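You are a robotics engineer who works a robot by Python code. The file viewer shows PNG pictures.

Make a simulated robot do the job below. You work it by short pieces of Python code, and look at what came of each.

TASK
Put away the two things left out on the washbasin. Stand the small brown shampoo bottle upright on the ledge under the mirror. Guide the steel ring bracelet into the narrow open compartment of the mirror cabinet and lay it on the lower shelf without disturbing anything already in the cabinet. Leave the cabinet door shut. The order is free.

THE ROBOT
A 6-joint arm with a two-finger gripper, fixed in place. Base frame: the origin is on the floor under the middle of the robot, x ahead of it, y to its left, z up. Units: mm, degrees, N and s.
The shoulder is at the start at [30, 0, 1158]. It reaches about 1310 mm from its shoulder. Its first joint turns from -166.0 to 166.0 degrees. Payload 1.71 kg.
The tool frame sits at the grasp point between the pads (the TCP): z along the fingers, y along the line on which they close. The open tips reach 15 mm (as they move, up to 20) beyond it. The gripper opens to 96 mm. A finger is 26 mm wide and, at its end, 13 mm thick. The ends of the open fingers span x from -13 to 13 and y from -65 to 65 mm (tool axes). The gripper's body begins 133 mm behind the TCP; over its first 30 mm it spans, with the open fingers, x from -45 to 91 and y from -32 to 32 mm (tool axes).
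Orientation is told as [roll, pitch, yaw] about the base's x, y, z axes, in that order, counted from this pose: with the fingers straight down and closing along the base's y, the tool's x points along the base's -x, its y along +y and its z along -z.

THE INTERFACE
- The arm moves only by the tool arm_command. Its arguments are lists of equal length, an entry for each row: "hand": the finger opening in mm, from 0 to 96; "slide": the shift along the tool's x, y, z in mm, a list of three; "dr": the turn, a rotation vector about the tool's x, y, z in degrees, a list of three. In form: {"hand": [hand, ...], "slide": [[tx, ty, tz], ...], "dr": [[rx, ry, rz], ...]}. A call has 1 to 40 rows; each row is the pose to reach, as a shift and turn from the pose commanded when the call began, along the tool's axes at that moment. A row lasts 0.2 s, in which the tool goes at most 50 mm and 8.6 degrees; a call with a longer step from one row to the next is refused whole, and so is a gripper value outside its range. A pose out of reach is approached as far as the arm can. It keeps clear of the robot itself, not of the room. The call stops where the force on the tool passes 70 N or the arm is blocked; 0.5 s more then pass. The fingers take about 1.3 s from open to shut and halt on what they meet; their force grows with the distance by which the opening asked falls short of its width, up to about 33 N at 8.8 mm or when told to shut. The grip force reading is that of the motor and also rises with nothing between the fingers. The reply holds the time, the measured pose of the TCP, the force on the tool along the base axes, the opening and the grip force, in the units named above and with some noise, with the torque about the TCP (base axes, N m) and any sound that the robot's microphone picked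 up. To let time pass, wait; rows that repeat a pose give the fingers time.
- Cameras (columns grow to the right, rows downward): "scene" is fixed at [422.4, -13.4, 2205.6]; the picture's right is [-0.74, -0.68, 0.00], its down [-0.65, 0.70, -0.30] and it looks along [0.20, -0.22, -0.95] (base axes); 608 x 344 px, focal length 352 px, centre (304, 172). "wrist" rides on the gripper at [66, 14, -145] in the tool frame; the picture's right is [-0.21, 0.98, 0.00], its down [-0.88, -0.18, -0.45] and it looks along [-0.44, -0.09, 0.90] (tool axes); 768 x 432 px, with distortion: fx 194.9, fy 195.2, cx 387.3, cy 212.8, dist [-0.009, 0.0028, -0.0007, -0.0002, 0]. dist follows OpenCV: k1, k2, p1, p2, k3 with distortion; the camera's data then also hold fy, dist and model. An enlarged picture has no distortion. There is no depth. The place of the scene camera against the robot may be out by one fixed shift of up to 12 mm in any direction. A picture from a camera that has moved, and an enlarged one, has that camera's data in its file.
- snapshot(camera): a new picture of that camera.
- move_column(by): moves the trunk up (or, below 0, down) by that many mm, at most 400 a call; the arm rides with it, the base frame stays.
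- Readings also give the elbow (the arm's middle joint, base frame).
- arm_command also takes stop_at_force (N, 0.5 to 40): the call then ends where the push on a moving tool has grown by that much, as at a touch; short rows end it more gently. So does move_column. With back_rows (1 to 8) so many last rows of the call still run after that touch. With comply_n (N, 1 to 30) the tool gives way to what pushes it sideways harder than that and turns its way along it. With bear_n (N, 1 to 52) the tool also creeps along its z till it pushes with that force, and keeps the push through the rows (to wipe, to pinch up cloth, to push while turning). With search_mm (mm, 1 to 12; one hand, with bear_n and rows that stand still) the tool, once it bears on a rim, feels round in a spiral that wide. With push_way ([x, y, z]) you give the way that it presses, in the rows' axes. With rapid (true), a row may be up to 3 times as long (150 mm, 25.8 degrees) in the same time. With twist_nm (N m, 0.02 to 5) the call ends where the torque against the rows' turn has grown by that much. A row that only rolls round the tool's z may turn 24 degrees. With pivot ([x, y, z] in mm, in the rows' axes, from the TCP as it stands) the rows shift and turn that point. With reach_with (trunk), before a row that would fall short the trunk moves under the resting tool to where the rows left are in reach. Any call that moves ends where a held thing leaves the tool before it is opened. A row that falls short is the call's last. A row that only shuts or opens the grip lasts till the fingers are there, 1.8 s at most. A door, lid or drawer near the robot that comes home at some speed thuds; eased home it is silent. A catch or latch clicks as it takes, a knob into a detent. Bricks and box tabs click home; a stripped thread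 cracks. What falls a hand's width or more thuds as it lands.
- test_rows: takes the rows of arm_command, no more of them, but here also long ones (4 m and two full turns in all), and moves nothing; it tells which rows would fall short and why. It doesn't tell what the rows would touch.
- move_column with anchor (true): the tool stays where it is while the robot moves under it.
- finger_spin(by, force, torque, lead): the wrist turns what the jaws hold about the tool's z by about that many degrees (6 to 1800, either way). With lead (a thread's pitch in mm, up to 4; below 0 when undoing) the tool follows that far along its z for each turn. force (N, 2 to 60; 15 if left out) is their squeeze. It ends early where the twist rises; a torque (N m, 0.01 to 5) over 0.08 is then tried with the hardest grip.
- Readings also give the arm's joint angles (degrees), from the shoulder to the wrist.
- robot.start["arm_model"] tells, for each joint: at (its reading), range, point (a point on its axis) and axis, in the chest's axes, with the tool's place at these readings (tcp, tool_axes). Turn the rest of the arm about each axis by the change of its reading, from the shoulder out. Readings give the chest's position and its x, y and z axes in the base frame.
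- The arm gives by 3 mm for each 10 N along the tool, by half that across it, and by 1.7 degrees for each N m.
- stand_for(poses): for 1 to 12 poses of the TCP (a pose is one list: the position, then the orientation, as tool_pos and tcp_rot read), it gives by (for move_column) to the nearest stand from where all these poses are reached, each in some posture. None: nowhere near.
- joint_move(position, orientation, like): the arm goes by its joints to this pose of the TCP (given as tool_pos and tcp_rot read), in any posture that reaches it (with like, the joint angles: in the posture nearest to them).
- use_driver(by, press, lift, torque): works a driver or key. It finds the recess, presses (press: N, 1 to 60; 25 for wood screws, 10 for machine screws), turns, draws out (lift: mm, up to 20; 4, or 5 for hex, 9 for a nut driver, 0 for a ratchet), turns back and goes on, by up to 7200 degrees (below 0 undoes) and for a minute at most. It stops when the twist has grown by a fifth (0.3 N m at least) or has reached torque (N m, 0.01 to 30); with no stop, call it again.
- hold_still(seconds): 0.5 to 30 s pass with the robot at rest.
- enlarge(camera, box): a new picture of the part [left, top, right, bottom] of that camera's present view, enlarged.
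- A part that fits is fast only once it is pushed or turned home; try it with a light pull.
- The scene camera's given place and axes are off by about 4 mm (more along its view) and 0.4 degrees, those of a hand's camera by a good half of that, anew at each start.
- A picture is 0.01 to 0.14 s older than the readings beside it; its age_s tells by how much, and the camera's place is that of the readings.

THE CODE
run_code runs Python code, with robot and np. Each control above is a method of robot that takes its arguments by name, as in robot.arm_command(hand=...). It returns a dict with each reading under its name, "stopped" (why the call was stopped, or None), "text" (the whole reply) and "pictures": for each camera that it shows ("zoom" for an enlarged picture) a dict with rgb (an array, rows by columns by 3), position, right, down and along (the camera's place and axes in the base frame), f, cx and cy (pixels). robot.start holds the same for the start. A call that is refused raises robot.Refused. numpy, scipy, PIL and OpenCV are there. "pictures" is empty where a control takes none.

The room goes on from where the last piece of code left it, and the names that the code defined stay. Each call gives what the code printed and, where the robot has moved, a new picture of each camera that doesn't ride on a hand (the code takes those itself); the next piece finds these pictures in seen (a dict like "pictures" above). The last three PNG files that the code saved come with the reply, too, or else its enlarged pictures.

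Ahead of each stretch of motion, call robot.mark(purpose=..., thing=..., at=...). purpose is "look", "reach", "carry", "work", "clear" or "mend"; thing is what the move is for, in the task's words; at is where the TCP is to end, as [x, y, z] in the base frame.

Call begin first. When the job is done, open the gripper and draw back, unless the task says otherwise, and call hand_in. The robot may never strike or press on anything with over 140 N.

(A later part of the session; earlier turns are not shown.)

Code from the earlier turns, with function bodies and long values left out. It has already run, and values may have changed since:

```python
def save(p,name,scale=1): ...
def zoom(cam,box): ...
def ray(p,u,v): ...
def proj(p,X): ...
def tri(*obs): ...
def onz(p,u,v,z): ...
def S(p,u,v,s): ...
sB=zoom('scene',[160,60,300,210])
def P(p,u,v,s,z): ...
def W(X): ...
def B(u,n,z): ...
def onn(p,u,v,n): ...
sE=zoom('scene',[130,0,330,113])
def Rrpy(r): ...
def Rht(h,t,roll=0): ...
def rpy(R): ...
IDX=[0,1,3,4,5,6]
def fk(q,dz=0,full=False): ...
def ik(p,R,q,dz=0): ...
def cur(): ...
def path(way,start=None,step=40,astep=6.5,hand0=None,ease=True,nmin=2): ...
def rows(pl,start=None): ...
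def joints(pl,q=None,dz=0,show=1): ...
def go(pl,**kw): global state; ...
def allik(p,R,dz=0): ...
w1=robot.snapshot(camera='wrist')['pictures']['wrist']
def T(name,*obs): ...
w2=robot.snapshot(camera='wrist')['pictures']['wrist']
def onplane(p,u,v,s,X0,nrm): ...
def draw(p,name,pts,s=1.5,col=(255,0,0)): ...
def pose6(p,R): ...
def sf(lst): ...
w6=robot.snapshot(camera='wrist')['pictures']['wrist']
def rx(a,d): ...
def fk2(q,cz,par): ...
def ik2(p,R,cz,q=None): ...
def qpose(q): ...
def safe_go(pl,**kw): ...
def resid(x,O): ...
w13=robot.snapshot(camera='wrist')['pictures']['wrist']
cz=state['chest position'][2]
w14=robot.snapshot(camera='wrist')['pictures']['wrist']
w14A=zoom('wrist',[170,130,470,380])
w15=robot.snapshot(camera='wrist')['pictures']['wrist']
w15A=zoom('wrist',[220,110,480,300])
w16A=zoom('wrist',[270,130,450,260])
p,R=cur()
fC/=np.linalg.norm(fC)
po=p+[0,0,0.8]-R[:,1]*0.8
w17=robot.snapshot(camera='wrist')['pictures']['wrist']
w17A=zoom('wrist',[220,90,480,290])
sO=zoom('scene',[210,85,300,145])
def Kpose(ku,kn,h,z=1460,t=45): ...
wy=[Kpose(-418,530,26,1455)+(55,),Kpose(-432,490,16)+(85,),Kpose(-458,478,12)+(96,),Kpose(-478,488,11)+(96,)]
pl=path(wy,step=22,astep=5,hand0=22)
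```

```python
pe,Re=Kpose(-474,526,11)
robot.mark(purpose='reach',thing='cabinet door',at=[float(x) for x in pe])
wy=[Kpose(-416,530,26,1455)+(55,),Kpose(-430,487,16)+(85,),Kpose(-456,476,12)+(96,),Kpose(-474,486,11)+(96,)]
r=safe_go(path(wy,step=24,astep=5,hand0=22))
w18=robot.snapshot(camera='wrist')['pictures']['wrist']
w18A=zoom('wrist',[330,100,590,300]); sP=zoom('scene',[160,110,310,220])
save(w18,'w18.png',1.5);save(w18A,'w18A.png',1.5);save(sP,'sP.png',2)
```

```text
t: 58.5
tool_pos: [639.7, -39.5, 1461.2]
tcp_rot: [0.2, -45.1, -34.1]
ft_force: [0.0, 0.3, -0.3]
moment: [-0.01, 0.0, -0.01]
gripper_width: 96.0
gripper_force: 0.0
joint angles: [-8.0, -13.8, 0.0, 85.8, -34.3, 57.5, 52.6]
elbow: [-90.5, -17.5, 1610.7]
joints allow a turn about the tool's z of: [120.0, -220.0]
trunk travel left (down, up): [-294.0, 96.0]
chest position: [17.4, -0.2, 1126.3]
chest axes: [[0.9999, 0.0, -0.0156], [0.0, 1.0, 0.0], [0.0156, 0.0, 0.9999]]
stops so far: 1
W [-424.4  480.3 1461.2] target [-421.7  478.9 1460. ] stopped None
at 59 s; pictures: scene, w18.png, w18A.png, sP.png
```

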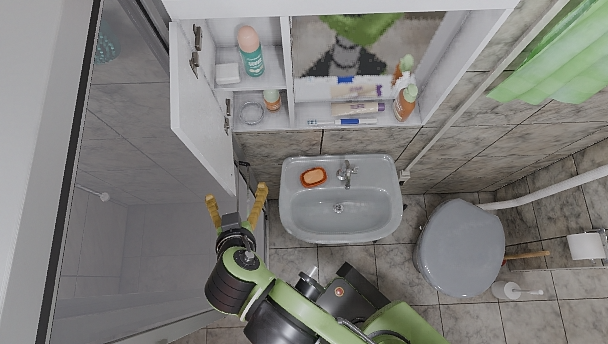

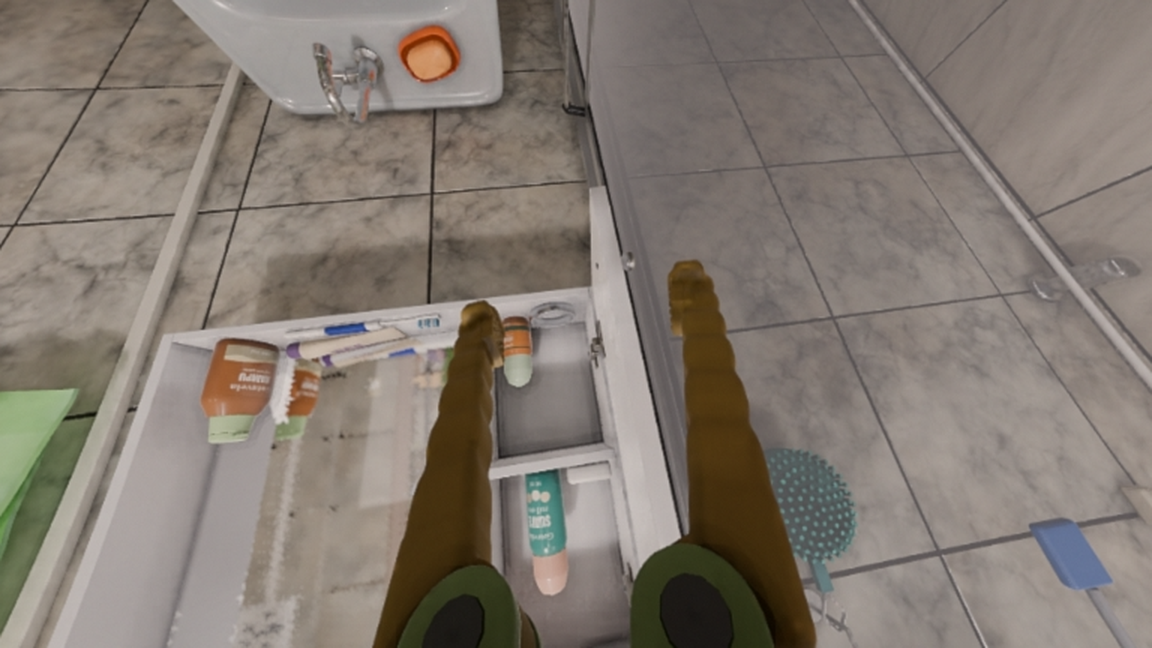

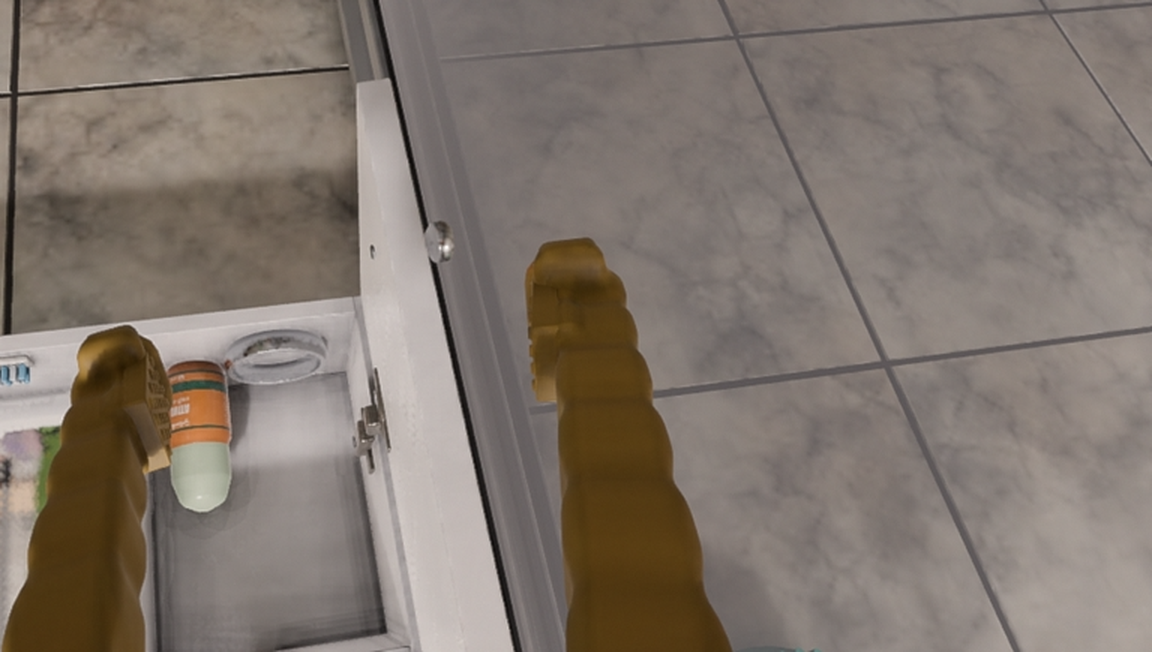

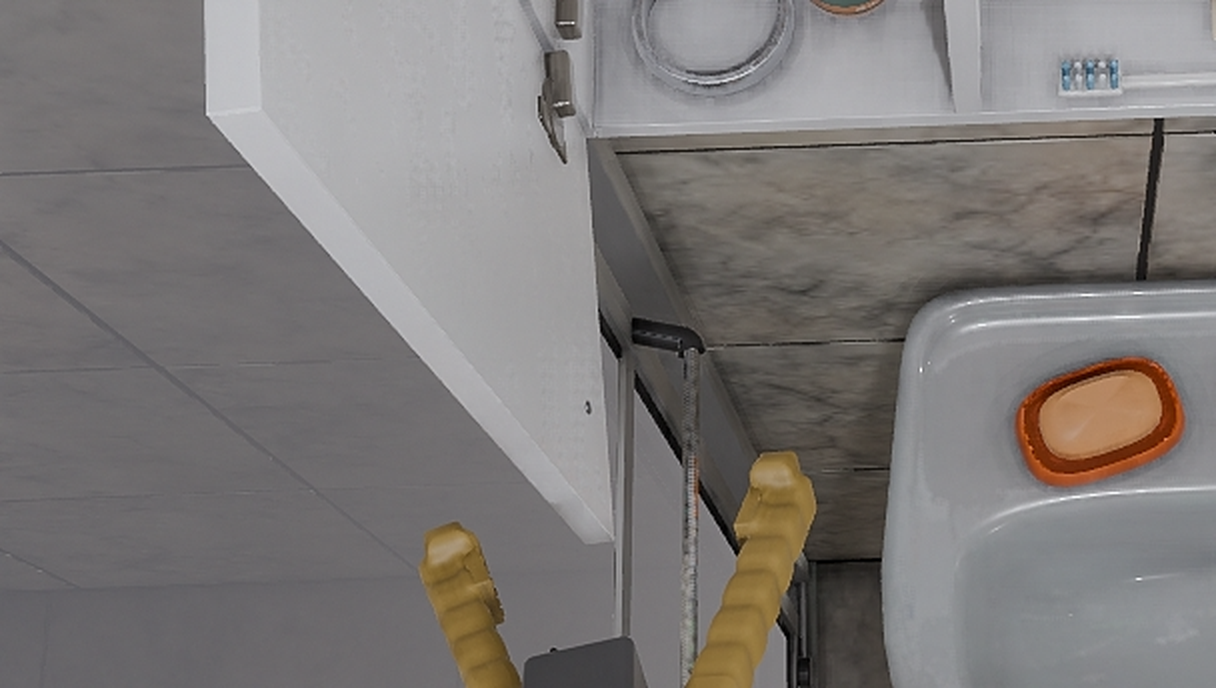

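```python
p,R=cur()
f=np.array([R[0,2],R[1,2],0]);f/=np.linalg.norm(f)
print('K true',W(p+R[:,1]*50+f*17),'K scene',W(P(sP,462,522,2,1460)),'pad rear',W(P(sP,503,618,2,1480)),'outer',W(P(sP,420,560,2,1460)))
print('door out corner bottom (scene)',W(P(sP,583,543,2,1354)),'top',W(P(sP,208,115,2,1770)))
T('door corner out',S(w18A,389,79,1.5),S(w17,800,85,1.5),S(w14,789,207,1.5))
T('door corner in',S(w18A,357,83,1.5),S(w17,786,77,1.5),S(w14,781,204,1.5))
piv=np.array([-467.,671.])
def Karc(th,r=148,off=6.5):
    a=np.radians(th);return piv+r*np.array([np.cos(a),-np.sin(a)])+off*np.array([-np.sin(a),-np.cos(a)])
wy=[Kpose(-474,512,11)+(96,),Kpose(-468,524,10)+(96,)]
for th in (80,70,60,50,40,30,22,15):
    wy.append(Kpose(*Karc(th),10*th/85)+(96,))
pl=path(wy,step=11,astep=5,hand0=96)
for x in pl:
    f=np.array([x[1][0,2],x[1][1,2],0]);f/=np.linalg.norm(f)
    kr=W(x[0]-x[1][:,1]*50+f*17)[:2]
    print(W(x[0]),'K',W(x[0]+x[1][:,1]*50+f*17)[:2],'right tip radius',round(np.linalg.norm(kr-piv)),ik2(x[0],x[1],cz)[IDX])
print(len(pl),robot.test_rows(**rows(pl))['text'])
```

```text
K true [-476.8  487.4 1461.3] K scene [-482.7  501.1 1460. ] pad rear [-462.6  462.2 1480. ] outer [-496.8  488.2 1460. ]
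door out corner bottom (scene) [-461.9  517.9 1354. ] top [-460.3  513.8 1770. ]
door corner out [-459.4  501.2 1353.8] [1.2, 0.2, 1.3]
door corner in [-448.5  502.9 1353.9] [0.4, 0.6, 0.5]
[-424.7  483.8 1460.9] K [-477.1  490.9] right tip radius 183 [ -7.5 -13.5  85.6 -33.9  57.1  51.9]
[-424.3  494.5 1460.3] K [-476.7  501.6] right tip radius 174 [ -6.4 -12.7  85.8 -33.3  56.6  50.8]
[-421.7  504.8 1460. ] K [-474.  512.] right tip radius 167 [ -5.2 -12.2  86.  -32.7  56.   49.6]
[-417.1  514.4 1460. ] K [-469.3  522.4] right tip radius 163 [ -4.1 -11.7  86.1 -32.6  55.9  49.4]
[-407.4  517.1 1460. ] K [-459.6  525.4] right tip radius 167 [ -3.2 -12.2  86.  -32.3  55.7  48.9]
[-396.9  515.5 1460. ] K [-449.  524.] right tip radius 175 [ -2.5 -13.2  85.7 -32.   55.4  48.5]
[-386.2  516.6 1460. ] K [-438.3  525.6] right tip radius 182 [ -1.6 -13.9  85.6 -31.7  55.2  48. ]
[-375.7  518.7 1460. ] K [-427.7  528.1] right tip radius 188 [ -0.7 -14.5  85.4 -31.5  54.9  47.5]
[-365.4  521.6 1460. ] K [-417.3  531.5] right tip radius 195 [  0.4 -15.   85.3 -31.1  54.6  47. ]
[-355.3  525.1 1460. ] K [-407.1  535.4] right tip radius 201 [  1.5 -15.4  85.2 -30.7  54.3  46.3]
[-345.6  529.5 1460. ] K [-397.3  540.3] right tip radius 206 [  2.7 -15.7  85.1 -30.3  54.   45.6]
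[-336.1  534.5 1460. ] K [-387.7  545.8] right tip radius 212 [  4.  -15.9  85.1 -29.8  53.6  44.8]
[-327.1  540.3 1460. ] K [-378.6  552. ] right tip radius 217 [  5.2 -15.9  85.  -29.3  53.2  43.9]
[-318.8  547.  1460. ] K [-370.2  559.2] right tip radius 221 [  6.5 -15.8  85.1 -28.8  52.9  43.1]
[-310.7  554.1 1460. ] K [-362.   566.7] right tip radius 226 [  7.8 -15.7  85.1 -28.3  52.5  42.3]
[-303.2  561.7 1460. ] K [-354.4  574.7] right tip radius 230 [  9.  -15.4  85.2 -27.8  52.1  41.4]
[-296.5  570.  1460. ] K [-347.6  583.5] right tip radius 234 [ 10.2 -15.   85.3 -27.3  51.8  40.7]
[-290.3  578.7 1460. ] K [-341.2  592.7] right tip radius 237 [ 11.4 -14.4  85.5 -26.8  51.5  39.9]
[-284.9  588.  1460. ] K [-335.7  602.4] right tip radius 240 [ 12.4 -13.8  85.6 -26.4  51.3  39.3]
[-280.2  597.6 1460. ] K [-330.9  612.5] right tip radius 242 [ 13.4 -13.   85.8 -26.   51.1  38.7]
[-276.3  607.6 1460. ] K [-326.9  622.9] right tip radius 244 [ 14.3 -12.2  86.  -25.8  50.9  38.3]
[-275.2  611.  1460. ] K [-325.7  626.4] right tip radius 245 [ 14.6 -11.9  86.  -25.7  50.9  38.1]
22 every row is in reach
at 59 s; pictures: scene
```

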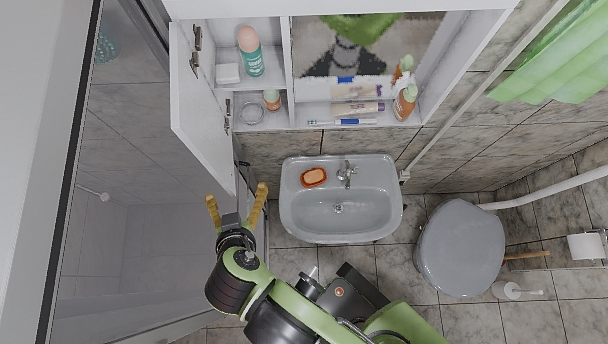

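```python
robot.mark(purpose='work',thing='cabinet door',at=[float(x) for x in Kpose(*Karc(0),0)[0]])
r=safe_go(pl)
w19=robot.snapshot(camera='wrist')['pictures']['wrist']
sP=zoom('scene',[160,0,380,190])
save(w19,'w19.png',1.5);save(sP,'sP.png',2)
```

```text
t: 63.2
tool_pos: [624.6, -236.0, 1459.3]
tcp_rot: [0.3, -44.8, -43.5]
ft_force: [0.8, 0.8, -0.4]
moment: [-0.01, 0.0, 0.05]
gripper_width: 96.0
gripper_force: 0.2
joint angles: [14.6, -12.1, 0.0, 86.2, -25.5, 51.1, 38.3]
elbow: [-73.1, 26.9, 1615.1]
joints allow a turn about the tool's z of: [130.0, -210.0]
trunk travel left (down, up): [-294.0, 96.0]
chest position: [17.4, -0.2, 1126.3]
chest axes: [[0.9999, 0.0, -0.0156], [0.0, 1.0, 0.0], [0.0156, 0.0, 0.9999]]
stops so far: 1
W [-274.8  608.5 1459.3] target [-275.2  611.  1460. ] stopped None
at 63 s; pictures: scene, w19.png, sP.png
```

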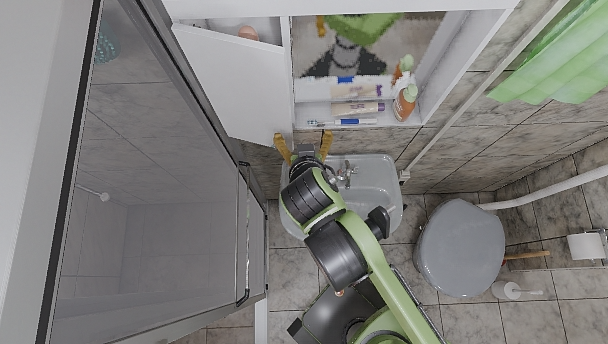

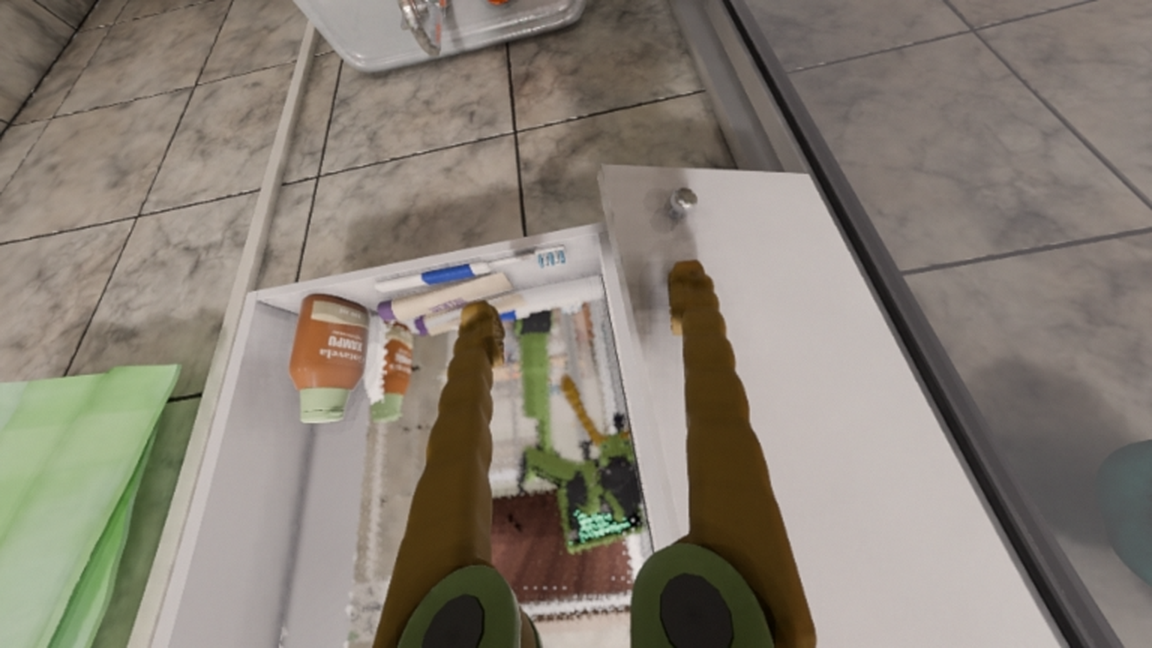

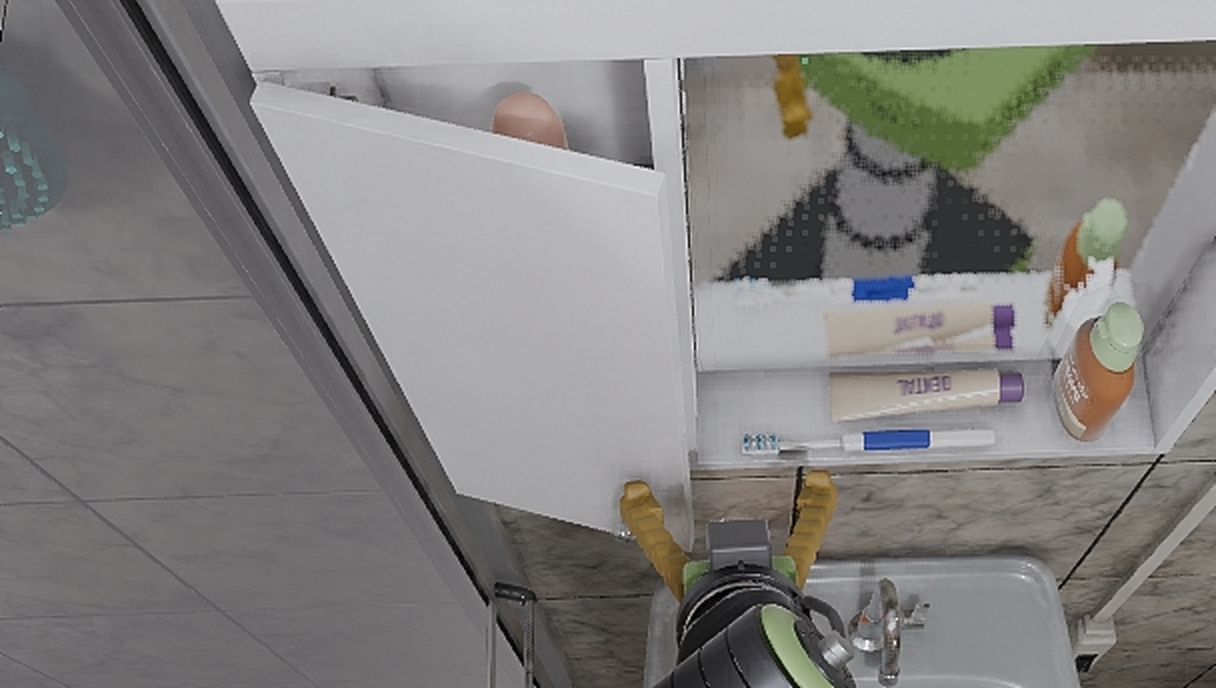

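```python
wy=[Kpose(*Karc(th),max(0,10*th/85))+(96,) for th in (10,5,0,-3)]
pl=path(wy,step=3.5,astep=5,hand0=96,ease=False)
r=safe_go(pl,stop_at_force=5)
p,R=cur();f=np.array([R[0,2],R[1,2],0]);f/=np.linalg.norm(f);print('K',W(p+R[:,1]*50+f*17))
w20=robot.snapshot(camera='wrist')['pictures']['wrist']
w20A=zoom('wrist',[330,90,600,260])
sP=zoom('scene',[160,0,380,190])
save(w20A,'w20A.png',1.5);save(sP,'sP.png',2)
```

```text
t: 66.5
tool_pos: [648.7, -268.9, 1460.1]
tcp_rot: [-0.3, -45.0, -45.2]
ft_force: [-0.1, -0.7, 0.2]
moment: [0.01, 0.01, -0.02]
gripper_width: 96.0
gripper_force: 0.1
joint angles: [16.8, -8.2, 0.0, 87.1, -25.6, 50.8, 37.9]
elbow: [-36.5, 21.2, 1622.3]
joints allow a turn about the tool's z of: [130.0, -210.0]
trunk travel left (down, up): [-294.0, 96.0]
chest position: [17.4, -0.3, 1126.3]
chest axes: [[0.9999, 0.0, -0.0156], [0.0, 1.0, 0.0001], [0.0156, -0.0001, 0.9999]]
heard: click
stops so far: 1
stopped in row 14: the force on the tool changed by as much as was asked; the commanded pose now lies on the row's line, as far along as the tool got
W [-268.6  648.8 1460.1] target [-268.9  655.3 1460. ] stopped stopped in row 14: the force on the tool changed by as much as was asked; the commanded pose now lies on the row's line, as far along as the tool got
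K [-318.4  666.2 1459.9]
at 67 s; pictures: scene, w20A.png, sP.png
```

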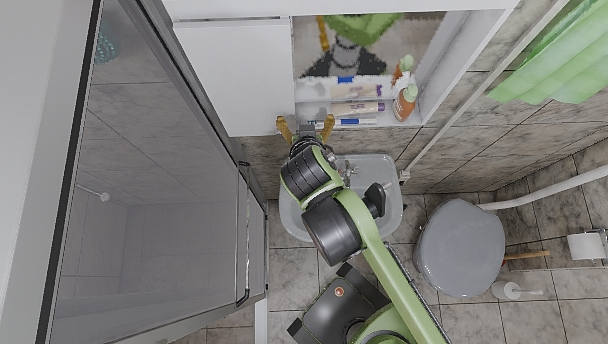

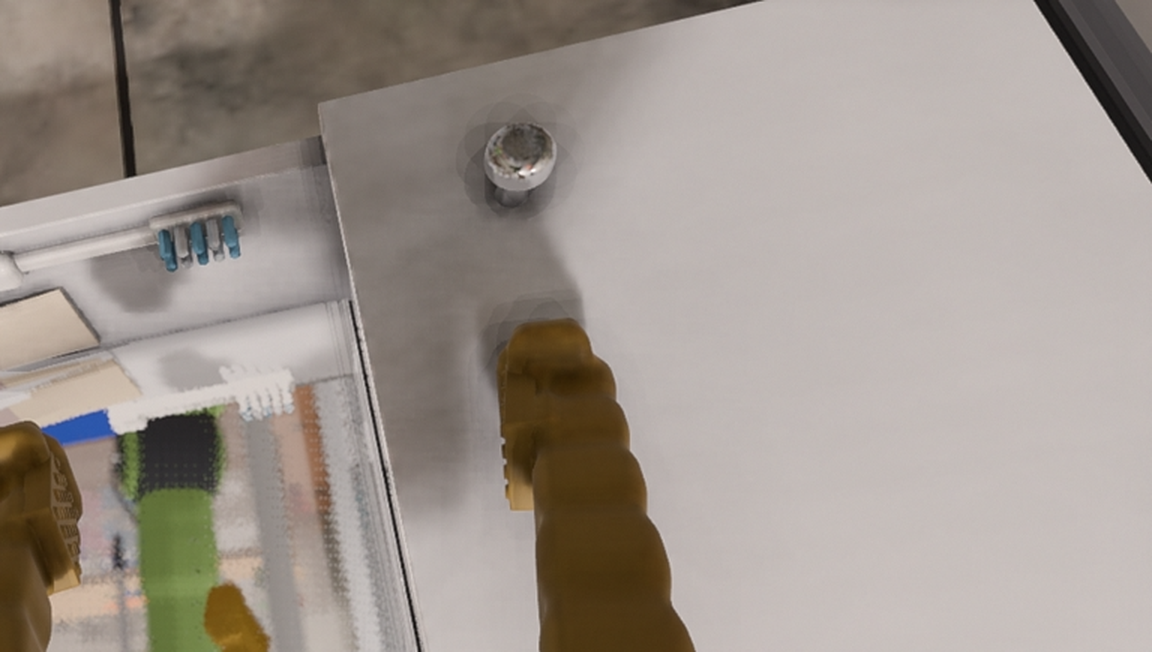

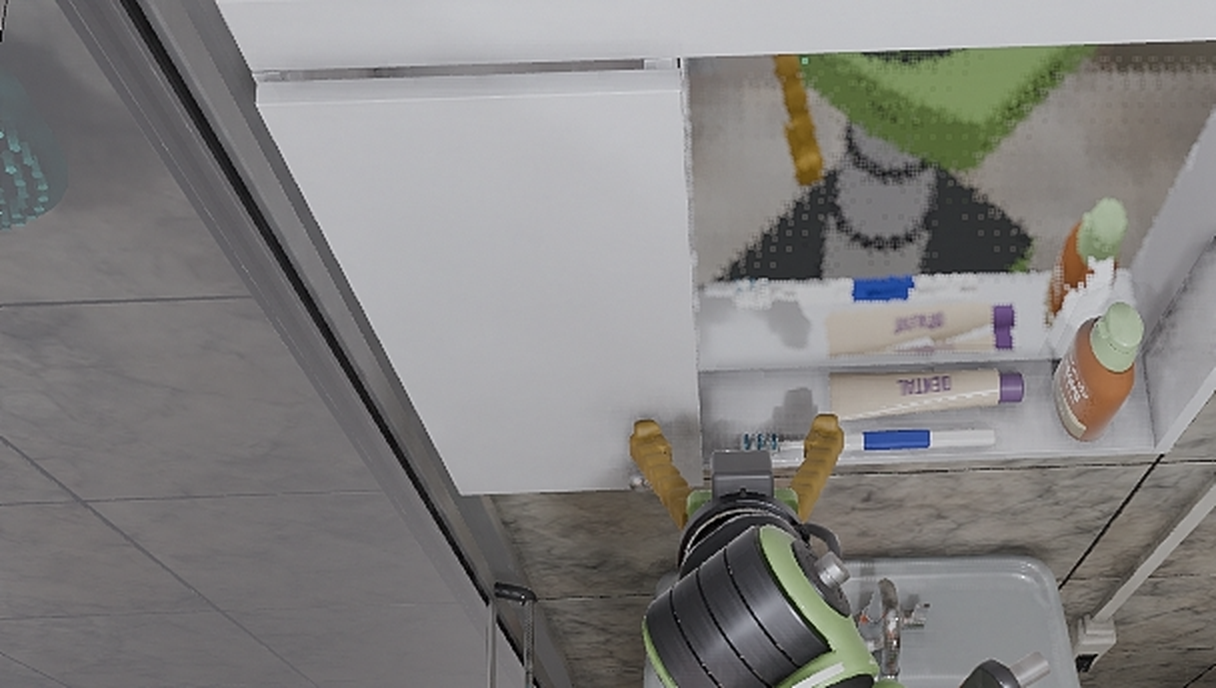

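```python
p,R=cur();w=W(p)
tgt=B(w[0],w[1]-125,w[2]+25)
robot.mark(purpose='clear',thing='cabinet door',at=[float(x) for x in tgt])
r=safe_go(path([(tgt,R,96)],step=25,hand0=96))
w21=robot.snapshot(camera='wrist')['pictures']['wrist']
sQ=zoom('scene',[160,0,440,190]); sR=zoom('scene',[165,5,305,60])
save(w21,'w21.png',1.5);save(sQ,'sQ.png',2);save(sR,'sR.png',2)
```

```text
t: 68.5
tool_pos: [560.1, -179.9, 1483.4]
tcp_rot: [-0.3, -45.0, -45.2]
ft_force: [-0.4, 0.1, 0.2]
moment: [-0.04, -0.01, -0.01]
gripper_width: 96.0
gripper_force: 0.1
joint angles: [7.9, -20.2, 0.0, 81.1, -31.6, 55.0, 47.8]
elbow: [-141.4, 21.0, 1597.1]
joints allow a turn about the tool's z of: [120.0, -220.0]
trunk travel left (down, up): [-294.0, 96.0]
chest position: [17.4, -0.2, 1126.3]
chest axes: [[0.9999, 0.0, -0.0156], [0.0, 1.0, 0.0], [0.0156, 0.0, 0.9999]]
stops so far: 1
W [-268.8  523.3 1483.4] target [-268.6  523.8 1485.1] stopped None
at 68 s; pictures: scene, w21.png, sQ.png, sR.png
```

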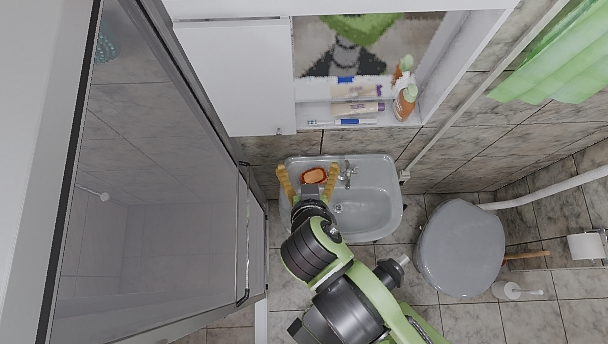

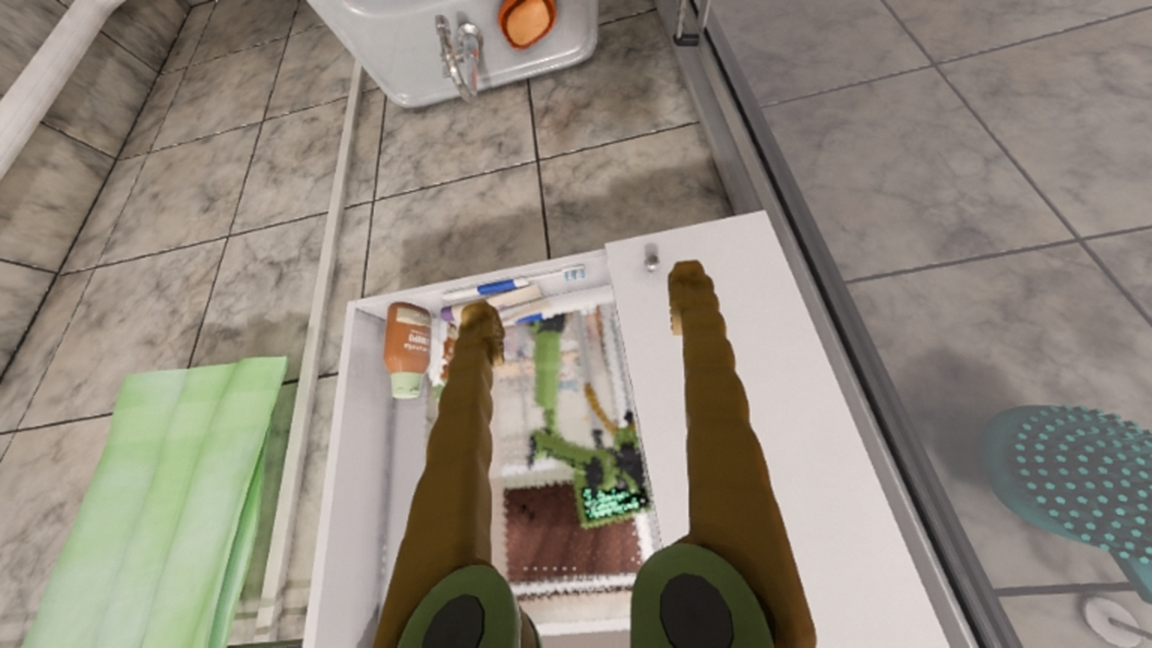

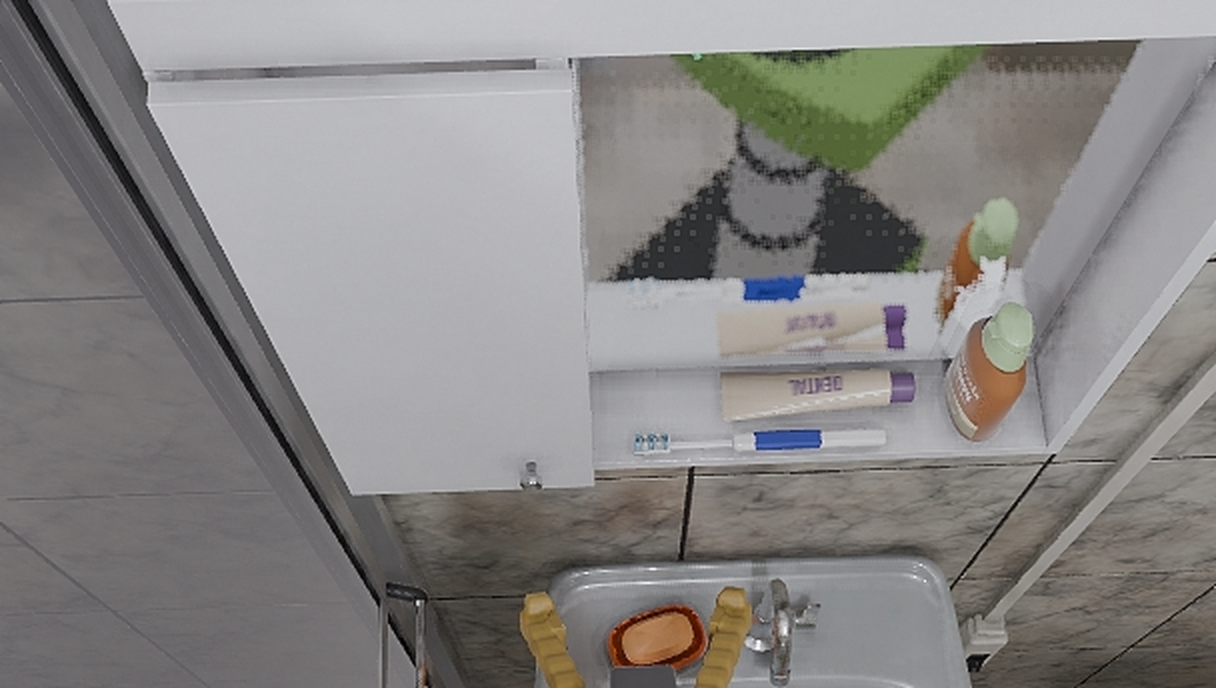

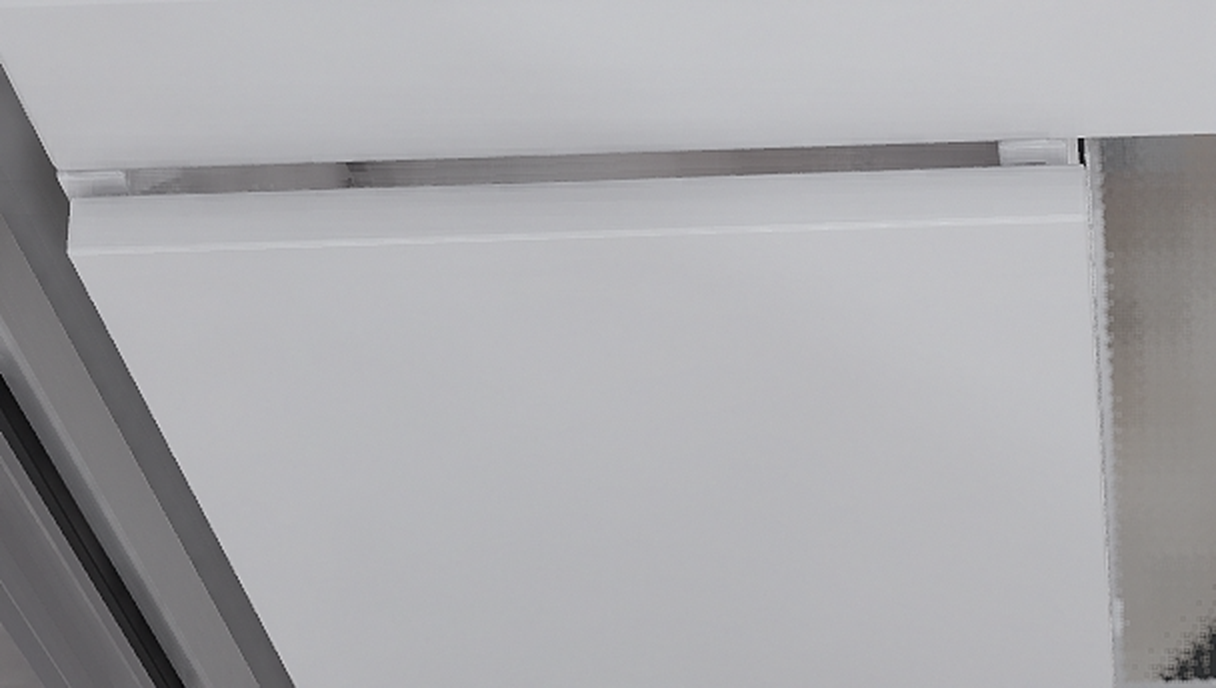

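Request:
hand_in()

```text
Handed in.
```

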